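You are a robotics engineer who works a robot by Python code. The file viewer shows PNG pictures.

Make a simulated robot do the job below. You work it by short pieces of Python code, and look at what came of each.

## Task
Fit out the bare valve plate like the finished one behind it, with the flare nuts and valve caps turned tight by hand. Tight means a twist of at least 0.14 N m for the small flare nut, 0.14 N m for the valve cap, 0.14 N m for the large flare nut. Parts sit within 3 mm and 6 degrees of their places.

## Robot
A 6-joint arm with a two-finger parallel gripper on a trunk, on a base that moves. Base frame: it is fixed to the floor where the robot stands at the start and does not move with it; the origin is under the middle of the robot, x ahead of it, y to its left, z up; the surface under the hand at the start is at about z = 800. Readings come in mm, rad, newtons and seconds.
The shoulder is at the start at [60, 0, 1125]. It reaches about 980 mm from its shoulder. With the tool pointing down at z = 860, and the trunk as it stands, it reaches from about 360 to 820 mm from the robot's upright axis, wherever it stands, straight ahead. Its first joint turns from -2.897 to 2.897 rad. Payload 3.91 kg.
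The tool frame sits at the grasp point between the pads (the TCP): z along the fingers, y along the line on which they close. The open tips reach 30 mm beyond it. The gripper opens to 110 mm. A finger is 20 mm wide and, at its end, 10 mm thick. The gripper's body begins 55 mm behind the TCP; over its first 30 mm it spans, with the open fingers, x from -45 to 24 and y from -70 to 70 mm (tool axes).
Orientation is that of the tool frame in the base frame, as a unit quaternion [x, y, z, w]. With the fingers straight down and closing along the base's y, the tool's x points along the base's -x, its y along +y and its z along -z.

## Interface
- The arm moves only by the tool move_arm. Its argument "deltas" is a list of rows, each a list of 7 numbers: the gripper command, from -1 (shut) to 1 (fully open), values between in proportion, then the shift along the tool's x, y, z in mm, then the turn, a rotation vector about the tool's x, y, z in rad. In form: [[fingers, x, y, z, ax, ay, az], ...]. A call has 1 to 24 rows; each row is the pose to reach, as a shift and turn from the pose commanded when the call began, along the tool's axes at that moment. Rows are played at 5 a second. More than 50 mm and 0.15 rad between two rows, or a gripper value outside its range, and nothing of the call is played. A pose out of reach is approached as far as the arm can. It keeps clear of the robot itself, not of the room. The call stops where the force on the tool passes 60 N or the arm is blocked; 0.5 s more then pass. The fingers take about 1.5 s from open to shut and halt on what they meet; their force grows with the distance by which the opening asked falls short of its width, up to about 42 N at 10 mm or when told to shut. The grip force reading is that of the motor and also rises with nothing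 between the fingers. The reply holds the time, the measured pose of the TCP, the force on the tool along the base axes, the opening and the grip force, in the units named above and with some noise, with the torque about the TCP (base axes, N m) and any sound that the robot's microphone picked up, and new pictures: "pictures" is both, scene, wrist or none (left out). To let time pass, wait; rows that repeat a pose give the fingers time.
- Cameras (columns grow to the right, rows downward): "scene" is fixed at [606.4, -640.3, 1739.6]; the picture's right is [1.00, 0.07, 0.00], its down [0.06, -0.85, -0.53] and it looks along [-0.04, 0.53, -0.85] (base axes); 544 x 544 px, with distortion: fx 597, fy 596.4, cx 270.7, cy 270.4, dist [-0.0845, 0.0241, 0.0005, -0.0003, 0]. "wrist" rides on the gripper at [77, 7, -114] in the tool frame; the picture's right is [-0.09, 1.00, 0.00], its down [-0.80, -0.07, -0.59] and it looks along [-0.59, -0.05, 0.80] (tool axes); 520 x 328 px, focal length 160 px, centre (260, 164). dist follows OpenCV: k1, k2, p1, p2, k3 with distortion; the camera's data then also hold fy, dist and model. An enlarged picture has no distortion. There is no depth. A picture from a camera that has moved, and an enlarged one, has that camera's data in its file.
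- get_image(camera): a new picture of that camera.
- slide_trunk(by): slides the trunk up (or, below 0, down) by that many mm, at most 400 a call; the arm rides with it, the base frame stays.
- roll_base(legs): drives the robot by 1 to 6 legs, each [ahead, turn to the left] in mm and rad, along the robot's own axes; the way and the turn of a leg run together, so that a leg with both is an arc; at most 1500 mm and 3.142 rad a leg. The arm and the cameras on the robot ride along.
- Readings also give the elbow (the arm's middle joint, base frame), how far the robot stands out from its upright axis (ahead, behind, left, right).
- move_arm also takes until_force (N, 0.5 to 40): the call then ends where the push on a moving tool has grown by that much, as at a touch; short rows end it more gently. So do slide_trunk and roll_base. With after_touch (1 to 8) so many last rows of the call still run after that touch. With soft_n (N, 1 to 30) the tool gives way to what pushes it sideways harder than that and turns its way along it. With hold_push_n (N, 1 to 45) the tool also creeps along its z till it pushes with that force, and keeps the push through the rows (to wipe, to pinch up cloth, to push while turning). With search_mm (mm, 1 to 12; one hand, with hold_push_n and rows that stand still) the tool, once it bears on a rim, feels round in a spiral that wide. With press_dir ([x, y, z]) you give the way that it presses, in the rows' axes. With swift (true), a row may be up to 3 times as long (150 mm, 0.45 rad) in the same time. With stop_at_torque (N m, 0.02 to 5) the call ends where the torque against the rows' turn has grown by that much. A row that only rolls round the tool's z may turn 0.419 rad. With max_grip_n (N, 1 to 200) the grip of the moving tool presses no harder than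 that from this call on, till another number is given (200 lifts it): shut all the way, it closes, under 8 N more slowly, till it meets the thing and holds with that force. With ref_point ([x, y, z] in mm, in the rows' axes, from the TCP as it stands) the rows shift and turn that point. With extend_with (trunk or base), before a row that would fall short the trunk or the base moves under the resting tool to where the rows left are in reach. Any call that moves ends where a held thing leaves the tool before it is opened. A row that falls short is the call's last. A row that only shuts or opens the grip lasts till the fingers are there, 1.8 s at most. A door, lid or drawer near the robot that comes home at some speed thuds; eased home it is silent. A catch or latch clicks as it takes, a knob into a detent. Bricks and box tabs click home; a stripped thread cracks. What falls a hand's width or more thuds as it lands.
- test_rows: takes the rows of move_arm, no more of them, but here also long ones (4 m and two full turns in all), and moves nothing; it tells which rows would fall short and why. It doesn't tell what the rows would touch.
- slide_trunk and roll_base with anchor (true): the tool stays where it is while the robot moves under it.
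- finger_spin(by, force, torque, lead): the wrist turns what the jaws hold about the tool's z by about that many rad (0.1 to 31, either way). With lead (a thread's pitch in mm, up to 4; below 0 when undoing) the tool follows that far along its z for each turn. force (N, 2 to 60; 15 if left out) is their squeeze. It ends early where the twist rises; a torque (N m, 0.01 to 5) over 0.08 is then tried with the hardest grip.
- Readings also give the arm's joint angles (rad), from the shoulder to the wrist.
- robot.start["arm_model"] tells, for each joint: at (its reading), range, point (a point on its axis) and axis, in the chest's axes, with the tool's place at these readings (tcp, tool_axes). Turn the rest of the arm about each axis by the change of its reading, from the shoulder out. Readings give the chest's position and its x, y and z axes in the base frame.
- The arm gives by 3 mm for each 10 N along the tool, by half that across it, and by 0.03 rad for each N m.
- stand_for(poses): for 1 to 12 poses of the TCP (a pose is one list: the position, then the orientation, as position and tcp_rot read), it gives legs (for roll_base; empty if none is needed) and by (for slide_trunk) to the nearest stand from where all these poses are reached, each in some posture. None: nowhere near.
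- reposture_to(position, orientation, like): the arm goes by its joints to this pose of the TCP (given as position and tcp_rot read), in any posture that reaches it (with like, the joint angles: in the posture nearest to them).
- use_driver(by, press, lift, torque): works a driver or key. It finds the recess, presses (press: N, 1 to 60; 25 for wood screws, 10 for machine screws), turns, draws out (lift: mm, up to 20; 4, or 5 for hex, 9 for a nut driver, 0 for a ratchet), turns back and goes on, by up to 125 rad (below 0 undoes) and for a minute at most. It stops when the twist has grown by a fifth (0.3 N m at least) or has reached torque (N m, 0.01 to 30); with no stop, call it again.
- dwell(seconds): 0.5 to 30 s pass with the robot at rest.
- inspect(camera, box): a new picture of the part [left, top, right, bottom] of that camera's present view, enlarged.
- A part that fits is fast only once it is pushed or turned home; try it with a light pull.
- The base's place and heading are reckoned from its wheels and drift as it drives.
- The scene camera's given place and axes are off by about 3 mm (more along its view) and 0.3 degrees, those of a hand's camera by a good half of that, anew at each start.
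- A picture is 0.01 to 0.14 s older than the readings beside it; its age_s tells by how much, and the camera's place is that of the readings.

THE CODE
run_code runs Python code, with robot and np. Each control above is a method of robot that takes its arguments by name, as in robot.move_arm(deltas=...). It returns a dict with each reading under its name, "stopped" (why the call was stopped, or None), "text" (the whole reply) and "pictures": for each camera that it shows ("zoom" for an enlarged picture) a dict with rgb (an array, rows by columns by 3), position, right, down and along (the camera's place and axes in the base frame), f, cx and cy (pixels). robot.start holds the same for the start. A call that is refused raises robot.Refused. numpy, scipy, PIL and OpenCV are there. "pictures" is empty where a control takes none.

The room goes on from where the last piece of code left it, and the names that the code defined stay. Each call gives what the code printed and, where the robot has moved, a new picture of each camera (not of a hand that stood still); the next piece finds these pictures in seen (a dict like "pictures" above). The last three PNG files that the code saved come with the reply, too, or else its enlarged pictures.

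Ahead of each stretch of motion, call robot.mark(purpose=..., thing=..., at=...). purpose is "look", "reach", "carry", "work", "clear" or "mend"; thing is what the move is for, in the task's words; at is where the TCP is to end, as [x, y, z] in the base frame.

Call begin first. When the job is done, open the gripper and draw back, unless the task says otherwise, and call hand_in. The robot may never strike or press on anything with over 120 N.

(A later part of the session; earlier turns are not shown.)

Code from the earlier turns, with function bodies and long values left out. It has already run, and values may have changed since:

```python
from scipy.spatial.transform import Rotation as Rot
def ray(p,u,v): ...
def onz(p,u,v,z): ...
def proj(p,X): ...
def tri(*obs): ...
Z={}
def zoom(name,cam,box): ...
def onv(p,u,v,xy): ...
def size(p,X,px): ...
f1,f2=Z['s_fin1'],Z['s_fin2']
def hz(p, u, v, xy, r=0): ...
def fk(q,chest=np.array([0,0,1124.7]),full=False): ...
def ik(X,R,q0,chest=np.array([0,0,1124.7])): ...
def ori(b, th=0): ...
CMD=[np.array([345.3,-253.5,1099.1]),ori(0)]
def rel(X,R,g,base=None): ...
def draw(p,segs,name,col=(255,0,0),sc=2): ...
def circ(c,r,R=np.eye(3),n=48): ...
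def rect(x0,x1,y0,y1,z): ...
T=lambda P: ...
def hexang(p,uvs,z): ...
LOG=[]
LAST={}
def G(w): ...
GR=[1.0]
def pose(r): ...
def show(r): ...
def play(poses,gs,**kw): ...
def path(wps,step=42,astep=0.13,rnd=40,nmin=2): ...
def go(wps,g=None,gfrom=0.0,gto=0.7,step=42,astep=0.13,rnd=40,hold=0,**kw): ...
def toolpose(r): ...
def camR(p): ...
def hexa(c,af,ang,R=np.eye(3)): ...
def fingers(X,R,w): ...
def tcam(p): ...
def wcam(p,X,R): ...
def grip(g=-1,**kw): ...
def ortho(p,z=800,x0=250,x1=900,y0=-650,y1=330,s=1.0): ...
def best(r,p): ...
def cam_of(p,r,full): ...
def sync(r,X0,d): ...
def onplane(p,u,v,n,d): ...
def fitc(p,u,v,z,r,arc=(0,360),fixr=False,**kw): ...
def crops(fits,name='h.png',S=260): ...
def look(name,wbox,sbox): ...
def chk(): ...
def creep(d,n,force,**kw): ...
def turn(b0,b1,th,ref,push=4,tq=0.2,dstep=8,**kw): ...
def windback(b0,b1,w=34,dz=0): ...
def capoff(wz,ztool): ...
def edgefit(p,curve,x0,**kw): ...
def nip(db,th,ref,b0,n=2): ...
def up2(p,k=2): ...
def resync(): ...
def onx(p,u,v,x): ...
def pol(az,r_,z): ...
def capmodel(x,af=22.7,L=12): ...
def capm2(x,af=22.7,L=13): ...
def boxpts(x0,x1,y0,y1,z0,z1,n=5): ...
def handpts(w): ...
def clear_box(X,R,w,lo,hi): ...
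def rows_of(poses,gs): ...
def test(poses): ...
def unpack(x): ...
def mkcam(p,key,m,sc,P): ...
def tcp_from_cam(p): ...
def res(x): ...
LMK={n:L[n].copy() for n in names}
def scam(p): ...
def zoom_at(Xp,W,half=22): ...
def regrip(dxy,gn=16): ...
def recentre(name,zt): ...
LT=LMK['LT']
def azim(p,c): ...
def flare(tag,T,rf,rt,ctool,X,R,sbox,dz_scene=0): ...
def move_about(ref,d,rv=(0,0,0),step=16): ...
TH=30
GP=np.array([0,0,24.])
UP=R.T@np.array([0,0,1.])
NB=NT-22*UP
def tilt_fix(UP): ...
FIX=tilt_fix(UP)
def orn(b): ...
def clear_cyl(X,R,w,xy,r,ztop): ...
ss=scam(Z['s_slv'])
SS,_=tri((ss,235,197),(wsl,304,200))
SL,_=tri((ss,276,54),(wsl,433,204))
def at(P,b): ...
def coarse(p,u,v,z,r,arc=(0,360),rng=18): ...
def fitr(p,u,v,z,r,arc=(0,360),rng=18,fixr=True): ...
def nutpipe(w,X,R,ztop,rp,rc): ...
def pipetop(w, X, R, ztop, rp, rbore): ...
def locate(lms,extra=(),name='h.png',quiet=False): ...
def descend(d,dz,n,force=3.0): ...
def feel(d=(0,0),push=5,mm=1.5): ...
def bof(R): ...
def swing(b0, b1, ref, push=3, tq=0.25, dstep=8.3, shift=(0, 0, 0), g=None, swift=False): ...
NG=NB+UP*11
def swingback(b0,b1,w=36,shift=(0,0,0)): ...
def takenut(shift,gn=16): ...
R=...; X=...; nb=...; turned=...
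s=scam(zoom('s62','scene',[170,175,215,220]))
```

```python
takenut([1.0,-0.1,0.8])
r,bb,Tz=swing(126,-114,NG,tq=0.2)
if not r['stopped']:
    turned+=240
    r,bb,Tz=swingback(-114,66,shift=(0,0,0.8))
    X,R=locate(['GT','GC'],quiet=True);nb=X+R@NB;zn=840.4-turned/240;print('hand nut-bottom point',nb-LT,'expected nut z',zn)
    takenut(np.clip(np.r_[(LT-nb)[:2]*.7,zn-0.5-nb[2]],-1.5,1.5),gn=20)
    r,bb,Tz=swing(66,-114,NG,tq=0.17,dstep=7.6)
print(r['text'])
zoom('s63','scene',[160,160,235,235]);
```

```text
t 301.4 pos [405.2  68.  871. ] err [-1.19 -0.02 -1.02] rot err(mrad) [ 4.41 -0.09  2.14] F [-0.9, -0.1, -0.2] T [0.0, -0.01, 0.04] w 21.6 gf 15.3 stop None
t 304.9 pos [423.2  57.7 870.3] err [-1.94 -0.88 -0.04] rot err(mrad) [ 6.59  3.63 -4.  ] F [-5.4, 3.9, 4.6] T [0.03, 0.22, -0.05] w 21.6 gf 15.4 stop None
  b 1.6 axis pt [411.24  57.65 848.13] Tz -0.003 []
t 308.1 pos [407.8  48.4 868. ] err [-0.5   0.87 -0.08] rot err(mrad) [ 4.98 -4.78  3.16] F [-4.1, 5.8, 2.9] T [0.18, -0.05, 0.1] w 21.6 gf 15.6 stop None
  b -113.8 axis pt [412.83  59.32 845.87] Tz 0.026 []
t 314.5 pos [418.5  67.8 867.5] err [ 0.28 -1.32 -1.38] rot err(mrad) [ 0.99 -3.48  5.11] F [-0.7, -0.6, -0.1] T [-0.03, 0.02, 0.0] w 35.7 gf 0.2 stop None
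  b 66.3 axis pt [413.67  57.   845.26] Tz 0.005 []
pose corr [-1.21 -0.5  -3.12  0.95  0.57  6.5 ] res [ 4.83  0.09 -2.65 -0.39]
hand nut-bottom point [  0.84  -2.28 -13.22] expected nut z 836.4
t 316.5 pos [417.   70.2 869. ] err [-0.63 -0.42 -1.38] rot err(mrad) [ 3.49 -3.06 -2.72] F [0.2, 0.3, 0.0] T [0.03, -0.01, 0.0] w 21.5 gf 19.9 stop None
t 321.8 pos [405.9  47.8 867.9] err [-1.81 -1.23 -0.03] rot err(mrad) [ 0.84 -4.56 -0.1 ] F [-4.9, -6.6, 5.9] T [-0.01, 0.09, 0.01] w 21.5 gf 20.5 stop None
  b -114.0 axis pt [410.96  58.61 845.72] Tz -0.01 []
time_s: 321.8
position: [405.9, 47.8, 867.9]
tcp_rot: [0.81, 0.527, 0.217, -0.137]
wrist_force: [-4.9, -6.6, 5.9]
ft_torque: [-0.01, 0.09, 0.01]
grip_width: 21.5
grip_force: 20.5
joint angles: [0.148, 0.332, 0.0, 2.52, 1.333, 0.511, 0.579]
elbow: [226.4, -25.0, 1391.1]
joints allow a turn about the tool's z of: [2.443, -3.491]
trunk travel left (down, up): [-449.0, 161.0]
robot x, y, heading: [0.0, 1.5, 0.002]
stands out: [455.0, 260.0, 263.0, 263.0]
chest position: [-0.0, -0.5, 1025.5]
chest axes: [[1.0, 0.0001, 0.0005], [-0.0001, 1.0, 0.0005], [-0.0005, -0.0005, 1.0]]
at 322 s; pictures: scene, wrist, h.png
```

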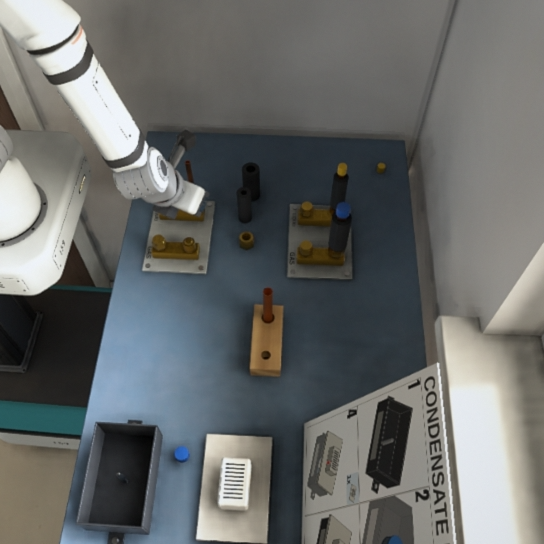

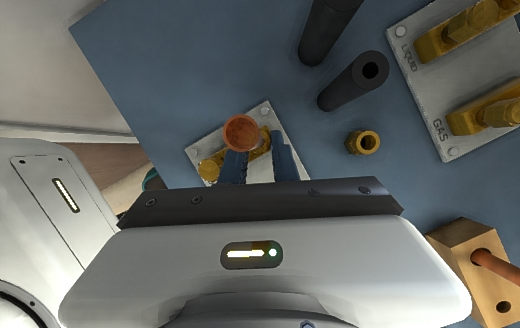

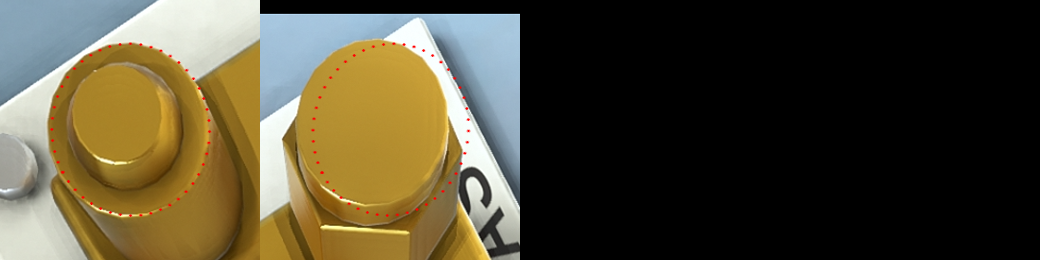

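```python
turned+=180
fp=scam(f1);off=np.mean([fitc(fp,77,462,805.4,5.2,fixr=True)['c']-LMK['S1'],fitc(fp,404,476,805.4,5.2,fixr=True)['c']-LMK['S2']],0);print('plate offset',off);FOFF=off
p=scam(Z['s_fn']);A_,B_=onz(p,189,346,835),onz(p,281,349,835);print(np.linalg.norm(A_-B_))
mid=(189+281)/2,(346+349)/2;c=LMK['GT'][:2]+off[:2]+[0.2,-13.5];print('finished large nut bottom',onv(p,*mid,c))
r,bb,Tz=swingback(-114,66,shift=(-0.3,-0.6,1.2))
s=scam(zoom('s64','scene',[170,175,215,220]))
draw(s,[hexa([LT[0],LT[1],835.65],22,126),np.array([LT,LT+[0,0,60]])],'A.png',sc=2);
```

```text
plate offset [270.36   4.85  -0.04]
15.407833746994951
finished large nut bottom [684.53 -39.86 835.91]
t 328.2 pos [417.7  69.9 866.4] err [ 0.37 -0.12 -2.73] rot err(mrad) [3.32 2.65 1.65] F [1.2, -0.6, -0.8] T [-0.01, 0.03, 0.0] w 36.4 gf 0.0 stop None
  b 66.1 axis pt [412.7   59.17 844.17] Tz -0.016 []
at 328 s; pictures: scene, wrist, A.png
```

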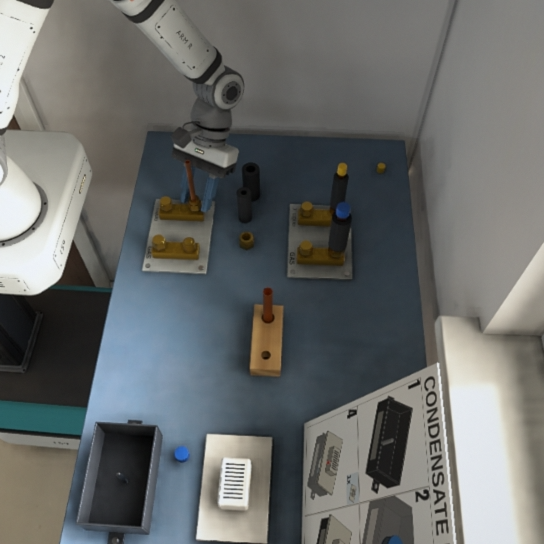

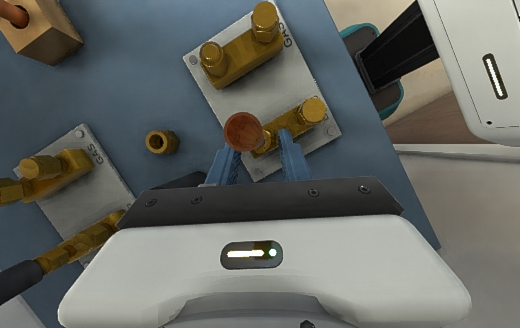

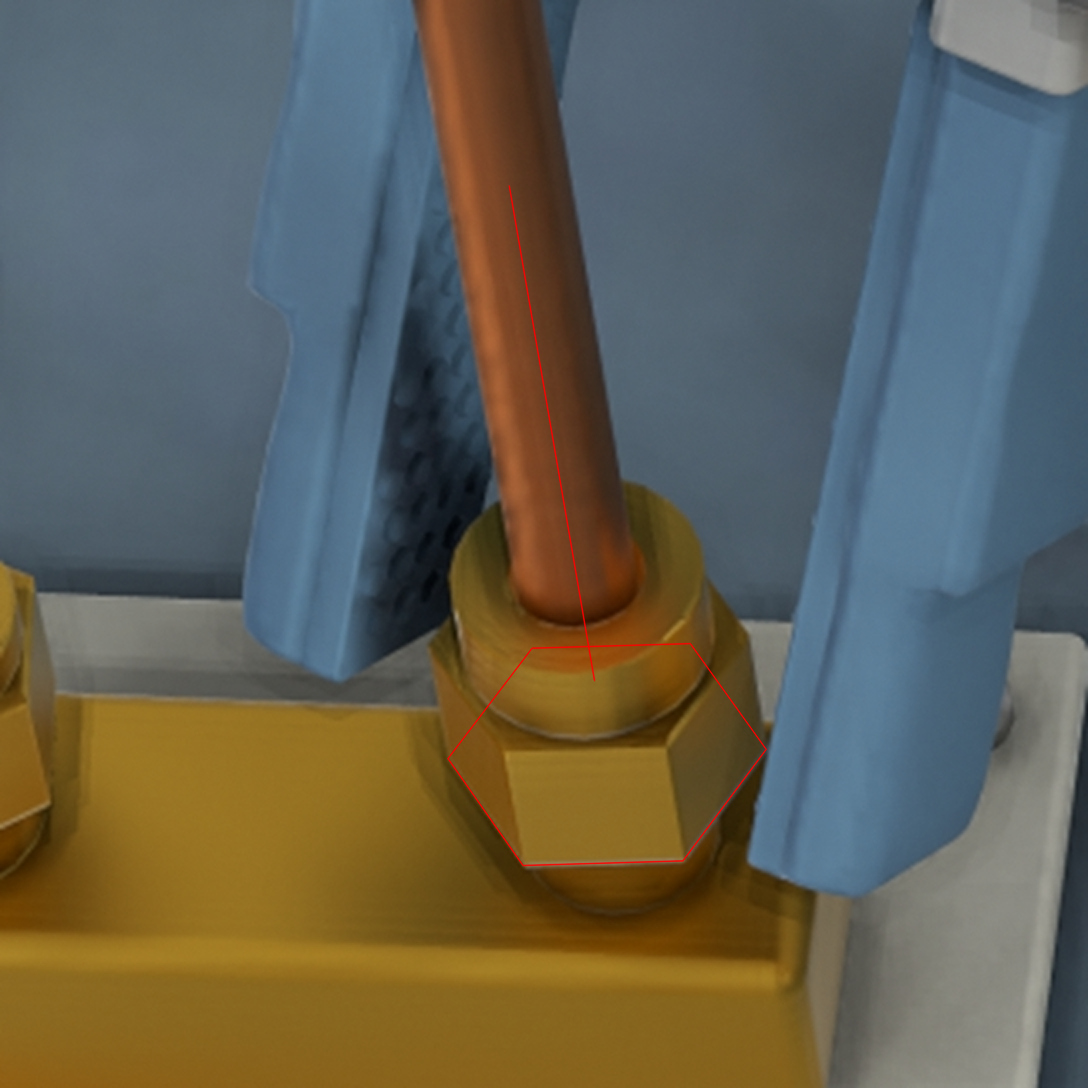

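```python
takenut([-0.3,0.1,1.3],gn=20)
r,bb,Tz=swing(66,-114,NG,tq=0.17,dstep=7.6)
print(r['text'])
zoom('s65','scene',[160,160,235,235]);
```

```text
t 330.2 pos [418.   69.3 868.6] err [ 0.97 -0.82 -1.83] rot err(mrad) [ 6.19 -5.32  2.13] F [-1.0, 0.4, 0.1] T [-0.04, -0.03, -0.01] w 21.4 gf 20.3 stop None
t 333.9 pos [421.7  50.  867. ] err [0. 0. 0.] rot err(mrad) [0. 0. 0.] F [-0.1, 0.8, 0.3] T [-0.08, 0.12, -0.06] w 21.4 gf 19.6 stop stopped in row 17: the torque grew by the amount asked; the commanded pose is now the measured one
  b -43.7 axis pt [413.16  58.26 844.79] Tz -0.054 []
time_s: 333.9
position: [421.7, 50.0, 867.0]
tcp_rot: [0.36, 0.897, 0.095, -0.237]
wrist_force: [-0.1, 0.8, 0.3]
ft_torque: [-0.08, 0.12, -0.06]
grip_width: 21.4
grip_force: 19.6
joint angles: [0.047, 0.511, 0.0, 2.143, 0.415, 0.935, 0.391]
elbow: [288.7, -10.9, 1357.6]
joints allow a turn about the tool's z of: [2.618, -3.316]
trunk travel left (down, up): [-449.0, 161.0]
robot x, y, heading: [0.0, 1.5, 0.002]
stands out: [557.0, 260.0, 263.0, 263.0]
chest position: [-1.1, -0.7, 1023.7]
chest axes: [[1.0, 0.0001, 0.0002], [-0.0001, 1.0, 0.0002], [-0.0002, -0.0002, 1.0]]
stopped in row 17: the torque grew by the amount asked; the commanded pose is now the measured one
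at 334 s; pictures: scene, wrist, 495_zoom.png
```

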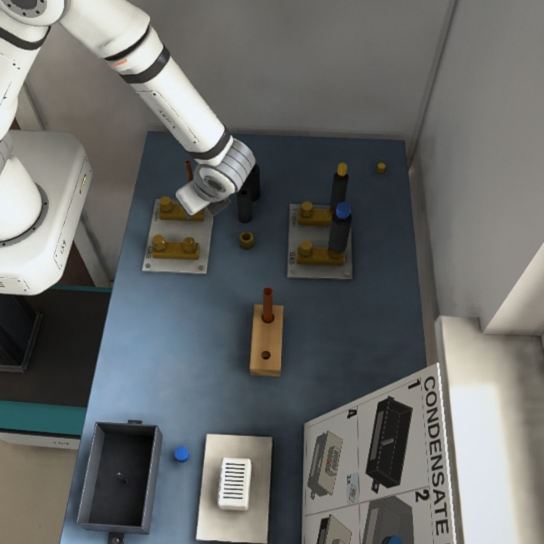

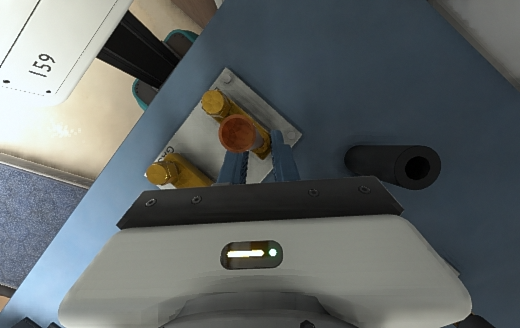

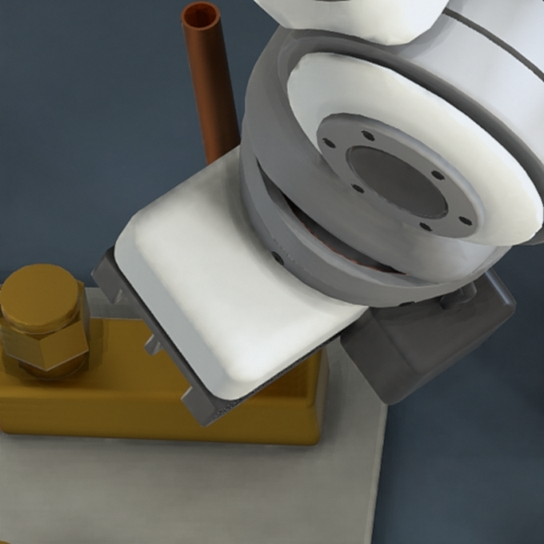

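```python
def nipnut(db):
    b=bof(CMD[1]);return swing(b,b-db,NG,push=0,tq=0,dstep=db/2+.01)
for i in range(6):
    r,bb,Tz=nipnut(5 if i==0 else 3)
    if Tz>0.215: break
```

```text
t 334.6 pos [419.7  47.4 867.1] err [-1.19 -1.84  0.1 ] rot err(mrad) [ 2.22 -2.3   9.52] F [0.2, 1.3, -0.4] T [-0.03, 0.05, 0.21] w 21.4 gf 20.6 stop None
  b -48.2 axis pt [411.93  56.4  844.89] Tz 0.222 []
at 335 s; pictures: scene, wrist
```

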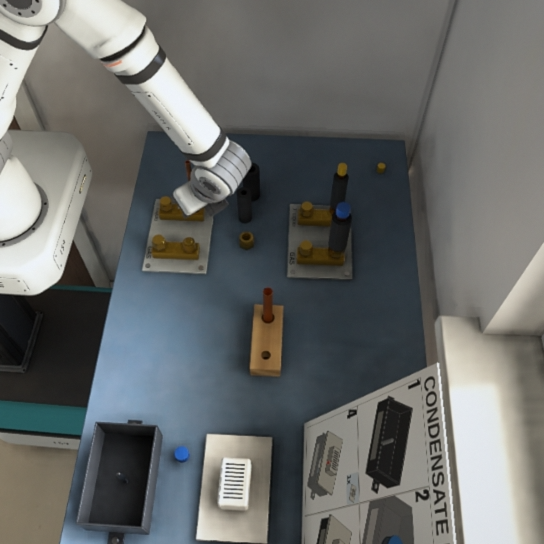

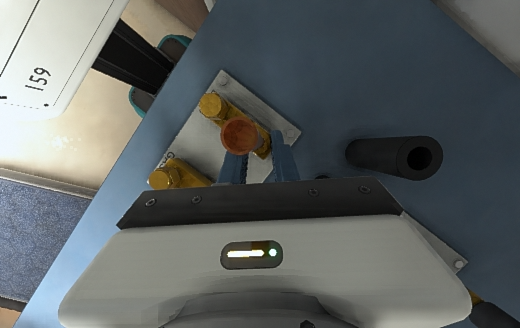

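```python
r,bb,Tz=nipnut(3)
robot.mark(purpose='clear',thing='small flare nut',at=[450,15,950])
r=play([(CMD[0].copy(),CMD[1])],[G(36)]);resync()
LPT=np.array([568.6,-167.7,918.5]);X0,R0=CMD[0].copy(),CMD[1]
wps=[(X0-R0[:,2]*85,R0),((520,-80,985),ori(-20,10)),((LPT[0]-4,LPT[1]+6,990),ori(0)),((LPT[0],LPT[1],962),ori(0))]
ps=path(wps,34,0.13,30);ps=ps[:-1]+[(ps[-1][0]+[0,0,2],ori(0)),ps[-1]]
print(len(ps),[round(clear_cyl(a,b,36,LT[:2],5,962),0) for a,b in ps[:8]],min(clear_cyl(a,b,36,LPT[:2],8,919) for a,b in ps[:-4]),min(clear_cyl(a,b,36,SS[:2],14,877) for a,b in ps))
robot.mark(purpose='reach',thing='large pipe',at=[568.6,-167.7,913])
r=play(ps,[G(36)]*len(ps));show(r)
X,R,w,s=look('66',[230,110,290,148],[150,150,240,240])
f=fitr(w,*proj(w,LPT)[0],918.5,7.9,rng=25);print(f['c']);crops([f]);zoom('s66','scene',[150,150,240,240]);
```

```text
t 335.6 pos [419.2  47.  867.1] err [-1.21 -1.85  0.1 ] rot err(mrad) [ 5.28 -2.42 13.24] F [0.3, -0.2, 5.2] T [0.02, 0.01, 0.24] w 21.4 gf 20.4 stop None
  b -51.0 axis pt [411.88  56.43 844.92] Tz 0.241 []
14 [np.float64(11.0), np.float64(17.0), np.float64(34.0), np.float64(51.0), np.float64(74.0), np.float64(95.0), np.float64(117.0), np.float64(140.0)] 40.9621358540275 35.70694135456596
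t 339.9 pos [ 567.6 -170.2  961.5] err [-1.  -2.5 -0.5] rot err(mrad) [  4.   2. -12.] F [-0.3, -0.6, -1.2] T [0.0, -0.01, 0.02] w 36.6 gf 0.0 stop None
best [ 567.11 -169.58  962.52] read [ 567.6 -170.2  961.5] cam [ 566.62 -168.96  963.54] cmd [ 568.6 -167.7  962. ]
[ 569.14 -167.41  918.5 ]
at 340 s; pictures: scene, wrist, h.png
```

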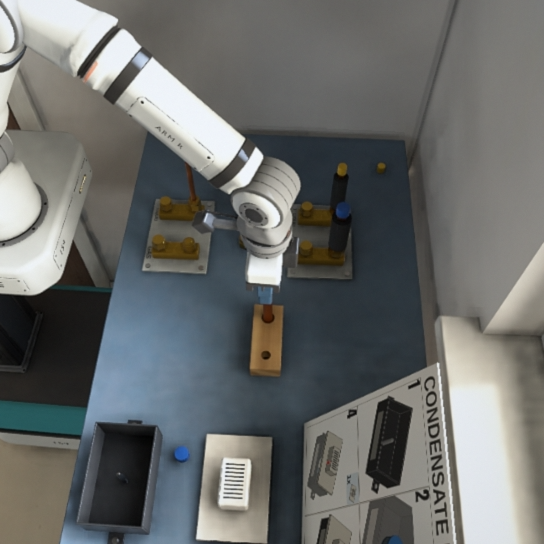

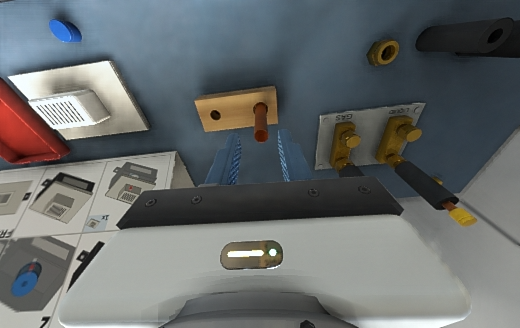

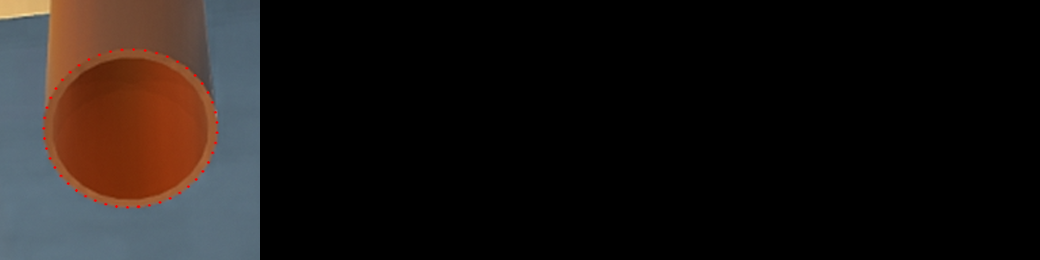

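```python
CMD[0],CMD[1]=X.copy(),Rot.from_rotvec([0.002,0.001,-0.011]).as_matrix()@ori(0)
tg=np.array([568.9,-167.6,913.])
r=go([(tg+[0,0,28],ori(0)),(tg+[0,0,4],ori(0)),(tg,ori(0))],g=G(28),step=18,rnd=10)
X,R,w,s=look('67',[230,142,290,185],None)
t=tcam(Z['w67']);f=fitr(t,*proj(t,[0,0,X[2]-918.5])[0],X[2]-918.5,7.9,rng=40);print('pipe top in tool',f['c']);crops([f])
d=R@(f['c']*[1,1,0])
```

```text
t 341.2 pos [ 568.5 -167.5  912.5] err [-0.4  0.1 -0.5] rot err(mrad) [-6.  2.  0.] F [0.1, 0.9, 0.2] T [-0.02, 0.04, -0.04] w 28.5 gf 0.1 stop None
best [ 568.66 -166.79  913.13] read [ 568.5 -167.5  912.5] cam [ 568.82 -166.08  913.76] cmd [ 568.9 -167.6  913. ]
pipe top in tool [-0.54 -1.92 -5.37]
at 341 s; pictures: scene, wrist, h.png
```

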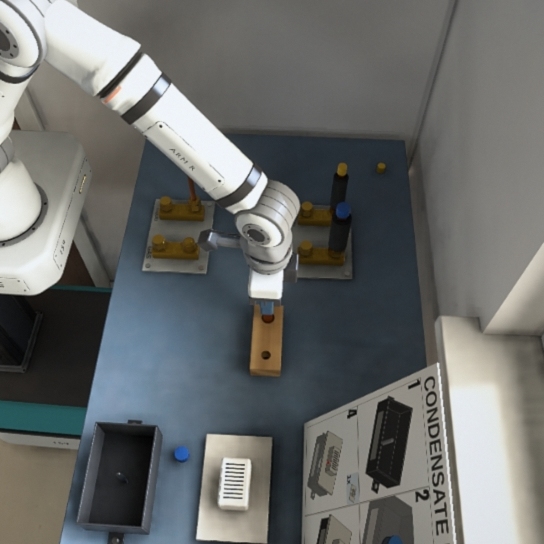

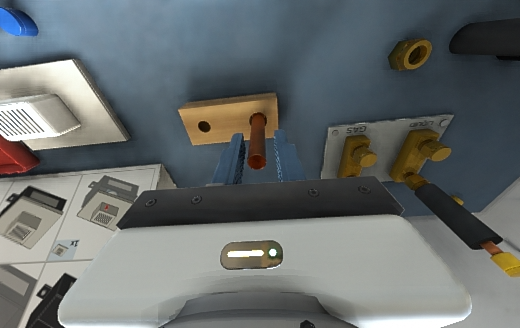

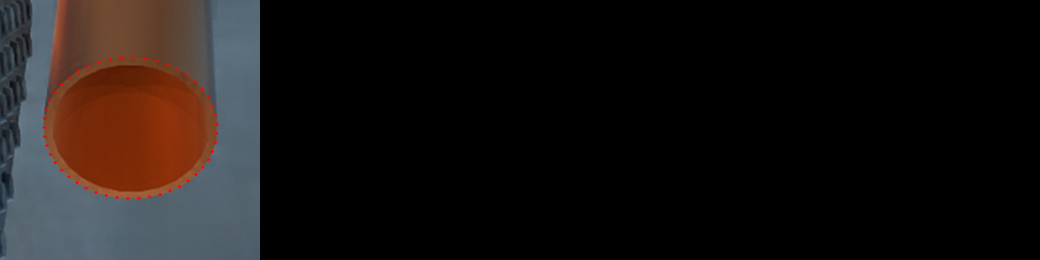

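```python
X_=CMD[0]+[0.3,-1.6,0]
r=play([(X_,ori(0))]*3,[GR[0],-1,-1],max_grip_n=13);show(r)
X,R,w,s=look('68',[230,142,290,185],None)
t=tcam(Z['w68']);f=fitr(t,*proj(t,[0,0,X[2]-918.5])[0],X[2]-918.5,7.9,rng=30);PT=f['c'];print('pipe top in tool',PT)
assert 13<r['grip_width']<17
GT=LMK['GT'];robot.mark(purpose='carry',thing='large pipe',at=[414,-31,956])
X0=CMD[0].copy()
ps=[(X0+[0,0,dz],ori(0)) for dz in(3,9,17,27,39)]
CMD[0]=ps[-1][0].copy()
ps2=path([(X0+[0,0,78],ori(0)),(np.array([425,-42,990.]),ori(0)),(np.array([GT[0],GT[1],972]),ori(0))],step=32,rnd=30)
CMD[0]=X0;ps=ps+ps2+[(np.array([GT[0],GT[1],969]),ori(0))]
r=play(ps,[-1]*len(ps));show(r)
X,R,w,s=look('69',[215,70,305,127],[150,190,230,270])
```

```text
t 342.9 pos [ 569.9 -168.   911.7] err [ 0.7  1.2 -1.3] rot err(mrad) [-6.  0.  0.] F [0.4, -0.1, -0.3] T [-0.01, 0.02, -0.02] w 15.3 gf 11.3 stop None
best [ 569.49 -167.99  911.66] read [ 569.9 -168.   911.7] cam [ 569.08 -167.98  911.63] cmd [ 569.2 -169.2  913. ]
pipe top in tool [ 0.28  0.12 -6.84]
t 346.2 pos [414.3 -29.3 968. ] err [ 0.47  1.89 -1.  ] rot err(mrad) [-4.  0. -2.] F [-0.6, -0.2, -1.0] T [0.02, -0.01, -0.03] w 15.3 gf 11.1 stop None
best [413.37 -29.21 968.69] read [414.3 -29.3 968. ] cam [412.45 -29.11 969.39] cmd [413.83 -31.19 969.  ]
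at 346 s; pictures: scene, wrist, 514_zoom.png, 517_zoom.png, 518_zoom.png
```

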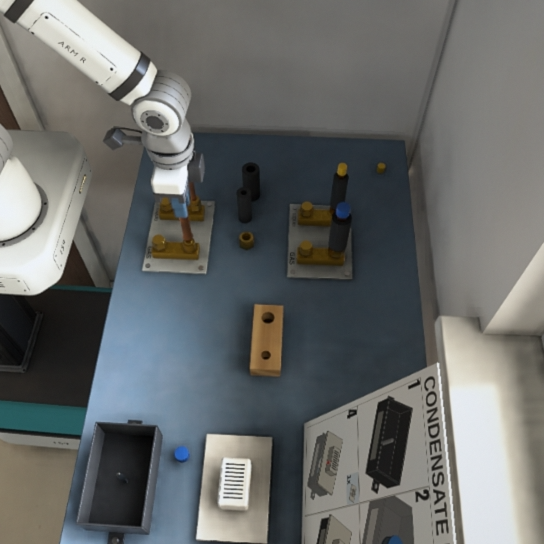

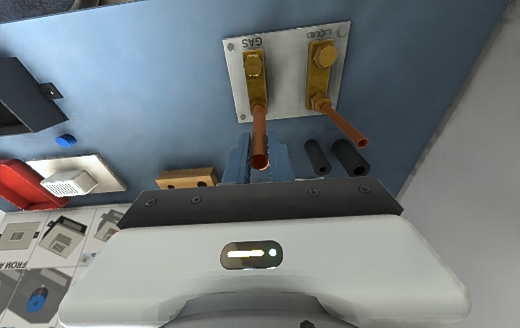

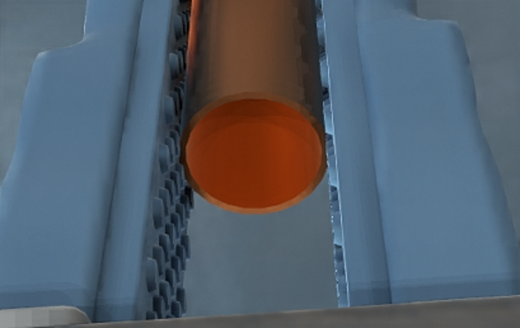

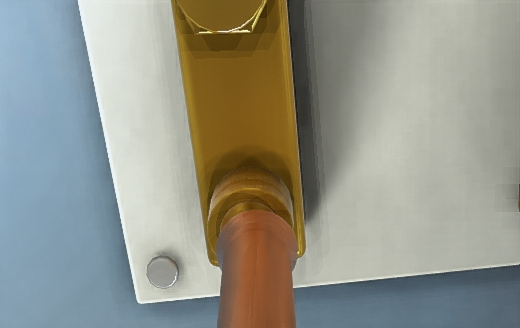

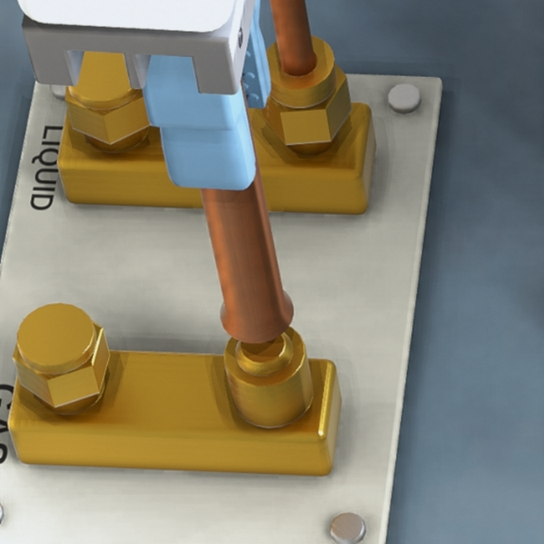

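```python
def flare(tag,T,rf,rt,ctool,X,R,sbox):
    wz=wcam(zoom('wf'+tag,'wrist',[232,92,288,127]),X,R);sz=scam(zoom('sf'+tag,'scene',sbox))
    c=X+R@np.array(ctool,float);fs=[];ob=[]
    for p in(wz,sz):
        a=azim(p,c);f=fitr(p,*proj(p,c)[0],c[2],rf,arc=(a-100,a+100),rng=14);fs.append(f);ob.append((p,*f['uv']))
    cf,e=tri(*ob);ob=[]
    for p,arc in((wz,90),(sz,100)):
        a=azim(p,T);f=fitc(p,*proj(p,T)[0],T[2],rt,arc=(a-arc,a+arc),fixr=True,win=(6,4,2));fs.append(f);ob.append((p,*f['uv']))
    ct,e2=tri(*ob);print('flare',cf,e,'in tool',R.T@(cf-X),'thread top',ct,e2,'offset',cf-ct);crops(fs);return cf,ct
cf,ct=flare('69',GT,9.6,10.8,[0,0,108.5],X,R,[168,218,208,258]);print('top',X+R@PT)
# how upright is the clamped small pipe?
W=robot.get_image(camera='wrist')['pictures']['wrist'];pw=wcam(zoom_at(LT+[0,0,116],wcam(W,X,R),30),X,R)
f=fitr(pw,*proj(pw,LT+[0,0,116])[0],961,4.74,rng=40);print('small pipe top',f['c'])
```

```text
flare [413.14 -29.65 860.88] [0.48, 0.48] in tool [  0.27   0.38 107.81] thread top [413.72 -31.75 845.52] [0.05, 0.05] offset [-0.59  2.1  15.36]
top [413.09 -29.03 975.53]
small pipe top [410.98  57.95 961.  ]
at 346 s; pictures: h.png
```

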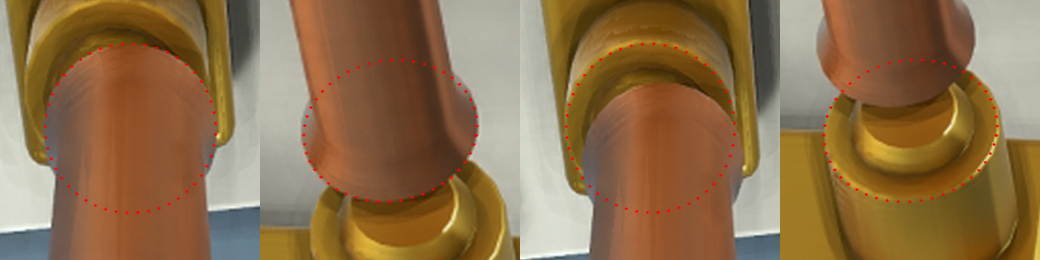

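```python
FT=np.array([0.27,0.38,107.8])
r=descend([0.55,-1.9],8,4)
W=robot.get_image(camera='wrist')['pictures']['wrist'];X,R=best(r,W)
cf,ct=flare('70',GT,9.6,10.8,FT,X,R,[168,218,208,258]);d=(ct-cf)*[1,1,0]
if np.linalg.norm(d)<1.6:
    r=descend(d*.8,11,13,force=3.0)
    W=robot.get_image(camera='wrist')['pictures']['wrist'];X,R=best(r,W)
    cf,ct=flare('71',GT,9.6,10.8,FT,X,R,[168,218,208,258]);print('top',X+R@PT,'flare by hand',X+R@FT)
```

```text
t 347.5 pos [414.8 -31.5 959.2] err [ 0.42  1.59 -1.8 ] rot err(mrad) [-4.  0. -2.] F [0.2, -0.2, -1.0] T [-0.01, 0.03, -0.03] w 15.3 gf 11.1 stop None
flare [414.87 -32.15 851.02] [0.04, 0.04] in tool [  0.38   0.06 108.67] thread top [414.01 -31.22 846.07] [0.06, 0.06] offset [ 0.86 -0.93  4.96]
t 349.6 pos [413.  -30.5 954.8] err [-0.69  1.84  0.  ] rot err(mrad) [-4.  0. -2.] F [-1.3, 0.3, -0.2] T [0.03, -0.04, 0.03] w 15.3 gf 11.3 stop stopped in row 8: the force on the tool changed by as much as was asked; the commanded pose now lies on the row's line, as far along as the tool got
flare [413.3  -31.2  844.77] [0.34, 0.34] in tool [  0.14  -0.13 110.07] thread top [414.03 -31.6  846.44] [0.05, 0.05] offset [-0.73  0.4  -1.68]
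top [412.96 -30.27 961.67] flare by hand [413.16 -30.67 847.04]
at 350 s; pictures: scene, wrist, h.png
```

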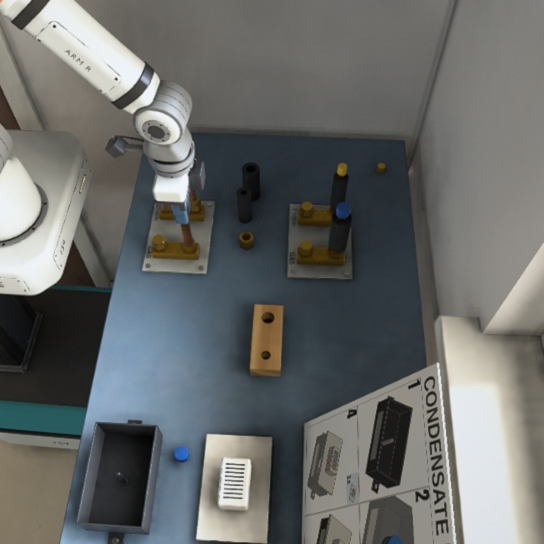

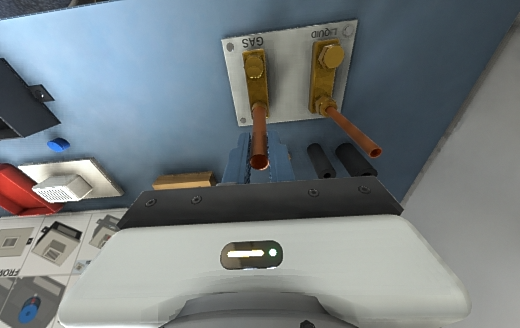

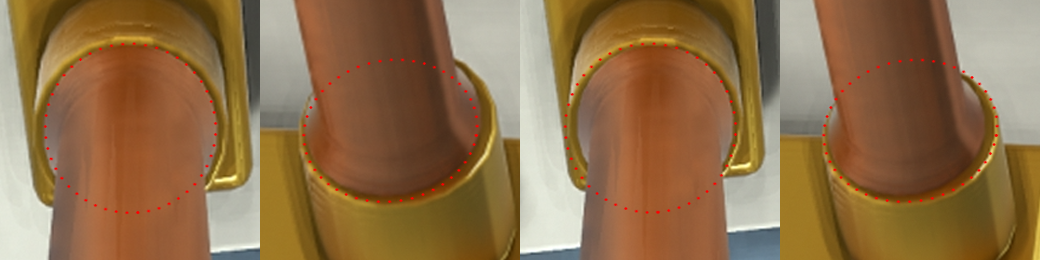

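```python
robot.mark(purpose='clear',thing='large pipe',at=[414,-31,1015])
r=play([(CMD[0]+[0.3,0,0],CMD[1])]*2,[G(19),G(36)]);show(r)
X,R,w,s=look('72',[222,85,302,185],None)
t=wcam(zoom('a','wrist',[230,142,290,185]),X,R);f=fitr(t,*proj(t,[GT[0],GT[1],961])[0],961,7.9,rng=30);print('large pipe top',f['c'])
LN=LMK['LN'];ch2=np.array([0,0,924.6]);q=np.array([0,.4,0,2,0,1,0]);FIX=np.eye(3);NB=GP-11.5*(ori(0,TH).T@[0,0,1.])
for b in(40,33,20,0,-30,-60,-90,-120,-147):
    X_,R_=at([GT[0],GT[1],834],b);q,e=ik(X_,R_,q,ch2);q2,e2=ik(X_+[0,0,150],R_,q,ch2)
    print(b,q,round(e,1),round(e2,1),'liq pipe',round(clear_cyl(X_,R_,42,[411,58],5,962),1),'sleeve',round(clear_cyl(X_,R_,42,SS[:2],14,SS[2]),1),'cap',round(clear_cyl(X_,R_,42,LMK['GC'][:2],13,850),1))
X_,R_=at([LN[0],LN[1],800.5],-86);print('pick',[round(clear_cyl(X_,R_,44,*c),1) for c in((SS[:2],14,877),(GT[:2],8,962),([628,-27],13,850),([684,-26],17,962))],clear_box(X_,R_,44,[540,-280,800],[598,-128,830]))
zoom('w72','wrist',[222,85,302,185]);
```

```text
t 350.4 pos [413.  -30.5 954.6] err [-0.99  1.84 -0.2 ] rot err(mrad) [-4.  2. -2.] F [0.3, 0.1, -0.4] T [0.01, -0.01, 0.01] w 36.2 gf 0.0 stop None
best [413.23 -30.38 954.63] read [413.  -30.5 954.6] cam [413.47 -30.27 954.65] cmd [413.99 -32.34 954.8 ]
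large pipe top [413.7  -30.81 961.  ]
40 [-0.1   0.33  0.    2.07 -0.31  1.2  -0.42] 0.0 0.0 liq pipe 8.1 sleeve 43.1 cap 19.2
33 [-0.07  0.34  0.    2.05 -0.26  1.23 -0.36] 0.0 0.0 liq pipe 14.3 sleeve 42.5 cap 22.9
20 [-0.02  0.37  0.    2.01 -0.17  1.27 -0.24] 0.0 0.0 liq pipe 22.8 sleeve 48.6 cap 28.4
0 [ 0.07  0.38  0.    1.99 -0.03  1.3  -0.05] 0.0 0.0 liq pipe 33.7 sleeve 46.2 cap 35.5
-30 [0.19 0.37 0.   2.01 0.17 1.27 0.24] 0.0 0.0 liq pipe 52.1 sleeve 69.8 cap 23.2
-60 [0.31 0.31 0.   2.11 0.38 1.16 0.51] 0.0 0.0 liq pipe 62.9 sleeve 85.7 cap 10.6
-90 [0.39 0.21 0.   2.25 0.59 0.98 0.77] 0.0 0.0 liq pipe 74.6 sleeve 92.1 cap 11.9
-120 [0.41 0.09 0.   2.42 0.81 0.75 1.04] 0.0 0.0 liq pipe 61.1 sleeve 105.4 cap 9.1
-147 [ 0.35 -0.02  0.    2.55  1.01  0.49  1.33] 0.0 0.0 liq pipe 52.0 sleeve 105.7 cap 15.9
pick [np.float64(40.5), np.float64(38.9), np.float64(47.7), np.float64(91.9)] 60.12798529272176
at 350 s; pictures: scene, wrist, 535_zoom.png, 536_zoom.png, 537_zoom.png
```

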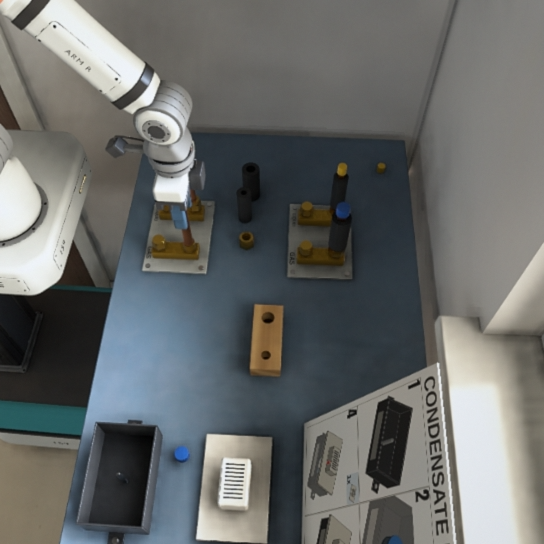

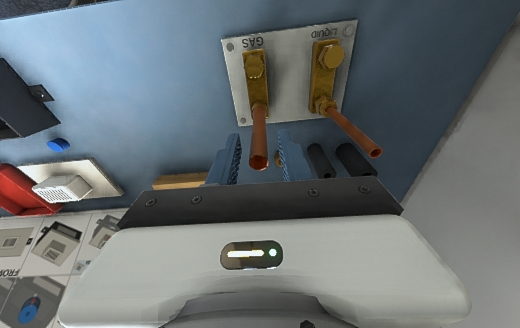

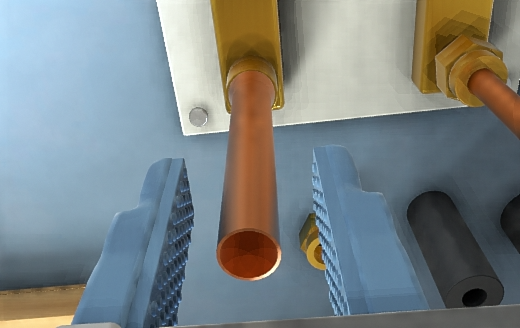

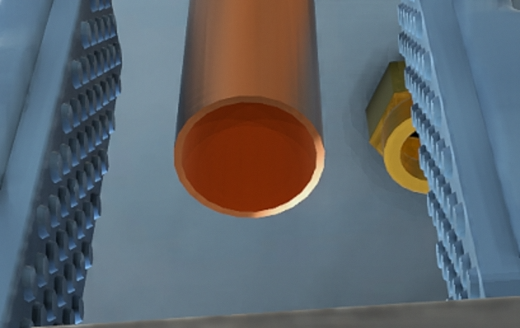

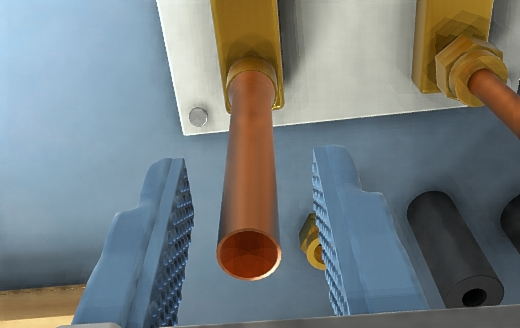

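```python
CMD[0]=(X+CMD[0])/2
wps=[(CMD[0]+[0,0,62],CMD[1]),((480,-25,1015),ori(-45,15)),at([LN[0],LN[1],962],-86)]
ps=path(wps,34,0.135,28);print(len(ps),[round(min(clear_cyl(a,b,42,GT[:2],8,962),clear_cyl(a,b,42,LT[:2],5,962))) for a,b in ps])
robot.mark(purpose='reach',thing='large flare nut',at=[float(v) for v in at([LN[0],LN[1],800.5],-86)[0]])
r=go(wps,g=G(44),gfrom=.2,step=34,astep=0.135,rnd=28)
r=robot.slide_trunk(by=-120);LAST['r']=r;CMD[0]=CMD[0]+[0,0,-120];show(r)
X,R,w,s=look('73',[225,120,295,164],None)
fb=fitr(w,*proj(w,LN)[0],822.3,12.6,rng=20,fixr=False);fa=fitr(w,*fb['uv'],822.3,8.4,rng=5,fixr=False);print(fb['c'],fb['r'],fa['c'],fa['r']);crops([fb,fa]);print('grip point',X+R@GP)
draw(w,[hexa([*fb['c'][:2],816.5],27,34)],'A.png');
```

```text
15 [13, 19, 24, 25, 26, 28, 30, 32, 35, 39, 46, 52, 59, 63, 64]
t 353.9 pos [518.5  -8.9 992.5] err [ 2.06 -0.48 -1.78] rot err(mrad) [ 0.27  1.93 -0.46] F [0.5, 0.6, 0.7] T [0.03, -0.01, 0.0] w 43.1 gf 0.0 stop None
t 355.9 pos [517.4  -7.4 873.3] err [ 0.96  1.02 -0.98] rot err(mrad) [-4.13  0.05  0.53] F [-0.4, -0.4, -0.6] T [0.0, 0.0, -0.03] w 43.1 gf 0.1 stop None
best [517.38  -7.39 873.55] read [517.4  -7.4 873.3] cam [517.36  -7.37 873.8 ] cmd [516.44  -8.42 874.28]
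[515.01   4.33 822.3 ] 12.429711629019003 [514.97   4.34 822.3 ] 8.417311297231286
grip point [516.52   4.54 852.74]
at 356 s; pictures: scene, wrist, h.png, A.png
```

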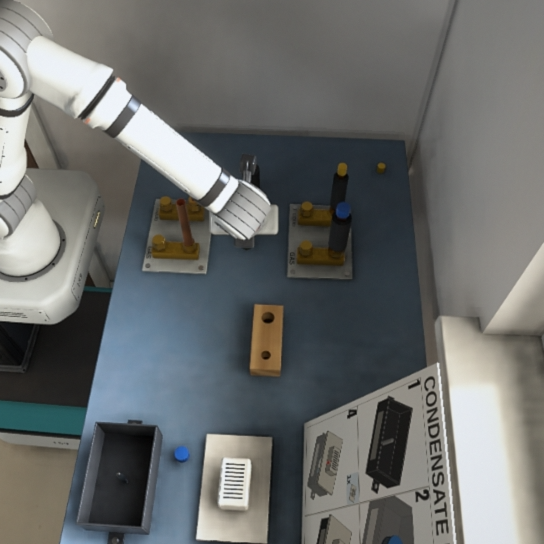

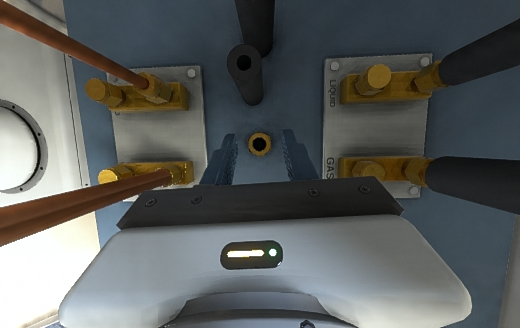

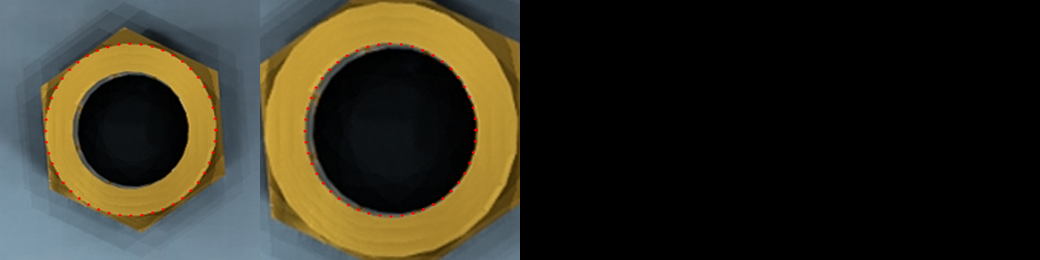

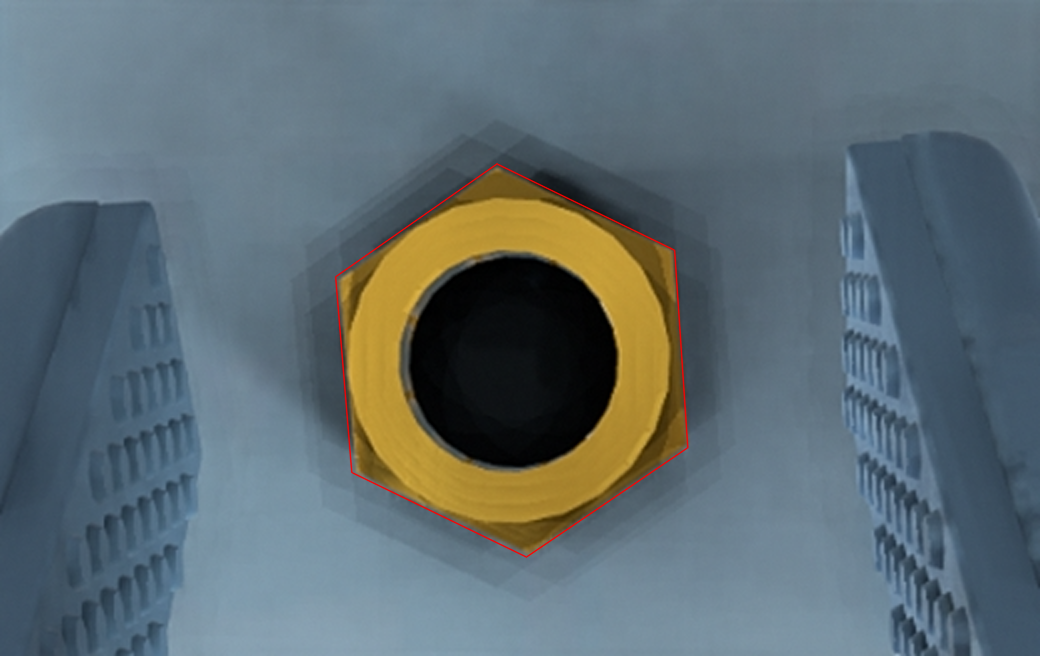

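```python
W=robot.get_image(camera='wrist')['pictures']['wrist'];Wc=wcam(W,X,R)
p=wcam(zoom_at(SS,Wc,36),X,R);f=fitr(p,*proj(p,SS)[0],876,13.4,rng=16,fixr=False);print('small sleeve',f['c'],f['r'],tri((p,*f['uv']),(ss,235,197)));SS2=tri((p,*f['uv']),(ss,235,197))[0]
Rn=orn(-86);d=fb['c'][:2]-(X+R@GP)[:2];dz=812.3-(X+R@GP)[2];X0=CMD[0].copy()
ps=[(X0+[d[0]*k,d[1]*k,dz*f_],Rn) for k,f_ in((.5,.2),(1,.52),(1,.8),(1,.94),(1,1))]
r=play(ps,[G(38)]*5);show(r)
X,R,w,s=look('74',[225,120,295,164],None);gp=X+R@GP
fb=fitr(w,*proj(w,LN)[0],822.3,12.5,rng=25);print('grip point',gp,'nut',fb['c'])
d=np.r_[fb['c'][:2]-gp[:2],812.3-gp[2]];print(d)
X_=CMD[0]+np.clip(d*.7,-2,2)
r=play([(X_,Rn)]*3,[GR[0],-1,-1],max_grip_n=15);show(r)
X,R,w,s=look('75',[225,120,295,164],None);UP=R.T@np.array([0,0,1.])
fb=fitr(w,*proj(w,X+R@(GP+UP*10))[0],822.3,12.5,rng=22);NT=R.T@(fb['c']-X);NB=NT-21.8*UP;print('grip point',X+R@GP,UP.round(4).tolist(),NT,NB);crops([fb])
```

```text
small sleeve [506.25  66.38 876.  ] 13.520271342336152 (array([506.69,  66.51, 875.58]), [0.5, 0.5])
t 357.4 pos [517.2  -8.4 833.4] err [ 2.27  0.24 -0.45] rot err(mrad) [1.97 2.99 1.3 ] F [0.2, 0.4, 0.3] T [0.01, -0.03, 0.02] w 37.8 gf 0.1 stop None
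best [516.32  -8.02 833.1 ] read [517.2  -8.4 833.4] cam [515.44  -7.65 832.79] cmd [514.93  -8.64 833.85]
grip point [515.37   3.95 812.32] nut [515.87   3.71 822.3 ]
[ 0.5  -0.24 -0.02]
t 359.9 pos [517.2  -8.4 833.7] err [ 1.93  0.4  -0.13] rot err(mrad) [-1.21  5.25  3.38] F [0.0, -0.4, -0.7] T [0.01, 0.02, -0.01] w 26.9 gf 12.6 stop None
best [516.27  -8.01 833.4 ] read [517.2  -8.4 833.7] cam [515.34  -7.62 833.1 ] cmd [515.27  -8.8  833.83]
grip point [515.31   3.96 812.62] [0.5001, -0.0042, -0.8659] [ 4.49  0.11 15.41] [-6.41  0.2  34.29]
at 360 s; pictures: scene, wrist, h.png
```

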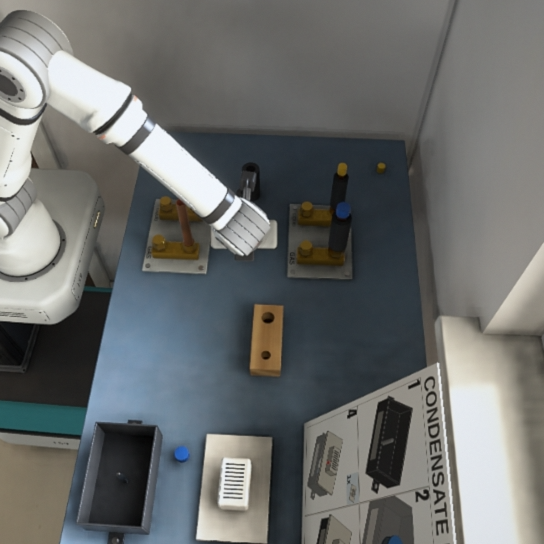

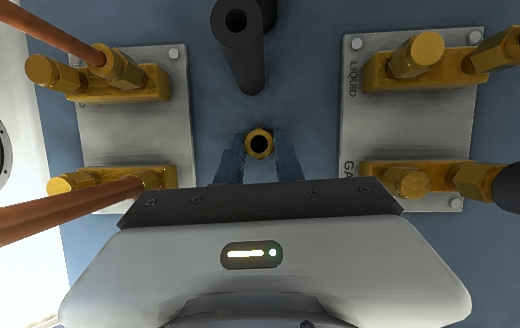

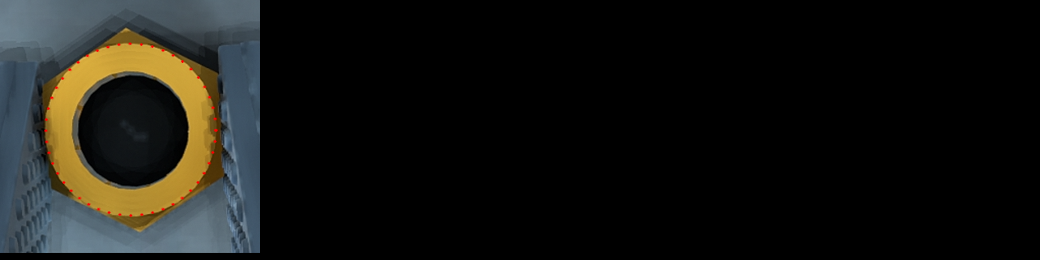

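```python
FIX=tilt_fix(UP);B0=33;NG=NB+UP*11
robot.mark(purpose='carry',thing='large flare nut',at=[float(v) for v in at([GT[0],GT[1],840],B0)[0]])
wps=[at([515.5,3,880],-84),at([508,-6,975],-40),at([455,-22,1000],10),at([GT[0],GT[1],995],B0),at([GT[0],GT[1],976],B0)]
ps=path(wps,30,0.13,30);ps=ps[:-1]+[at([GT[0],GT[1],977.5],B0),ps[-1]]
OBST=[(GT[:2],8,962),(LT[:2],5,962),(SS[:2],14,877),(SL[:2],17,877),([684,-26],17,964),([682,64],14,964)]
print(len(ps),[round(min(clear_cyl(a,b,27,*c) for c in OBST)) for a,b in ps],test(ps))
assert len(ps)<=24
r=play(ps,[-1]*len(ps));show(r)
X,R,w,s=look('76',[228,123,292,164],[150,140,240,250]);print('nut bottom',X+R@NB,'axis',R@UP)
d=nutpipe(w,X,R,961,7.9,12.5);d=pipetop(w,X,R,961,7.9,8.4);zoom('w76','wrist',[228,123,292,164]);
```

```text
22 [38, 39, 40, 47, 57, 65, 67, 65, 62, 60, 58, 57, 55, 55, 54, 53, 49, 42, 37, 27, 18, 17] every row is in reach
t 364.8 pos [ 423.7  -23.  1007.1] err [ 0.11  1.92 -1.8 ] rot err(mrad) [-2.43  0.12  3.06] F [0.4, -0.2, -0.6] T [0.01, 0.01, 0.0] w 26.9 gf 12.3 stop None
best [ 424.11  -22.91 1007.01] read [ 423.7  -23.  1007.1] cam [ 424.51  -22.83 1006.92] cmd [ 423.59  -24.92 1008.9 ]
nut bottom [414.41 -29.33 974.12] axis [-0.  0.  1.]
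nut top in tool [ 4.49  0.11 15.42] pipe top [413.35 -31.21 961.  ] pipe - nut axis [-1.07 -1.85  0.  ]
pipe - nut axis [-1.1 -1.8  0. ] 6343
at 365 s; pictures: scene, wrist, h.png
```

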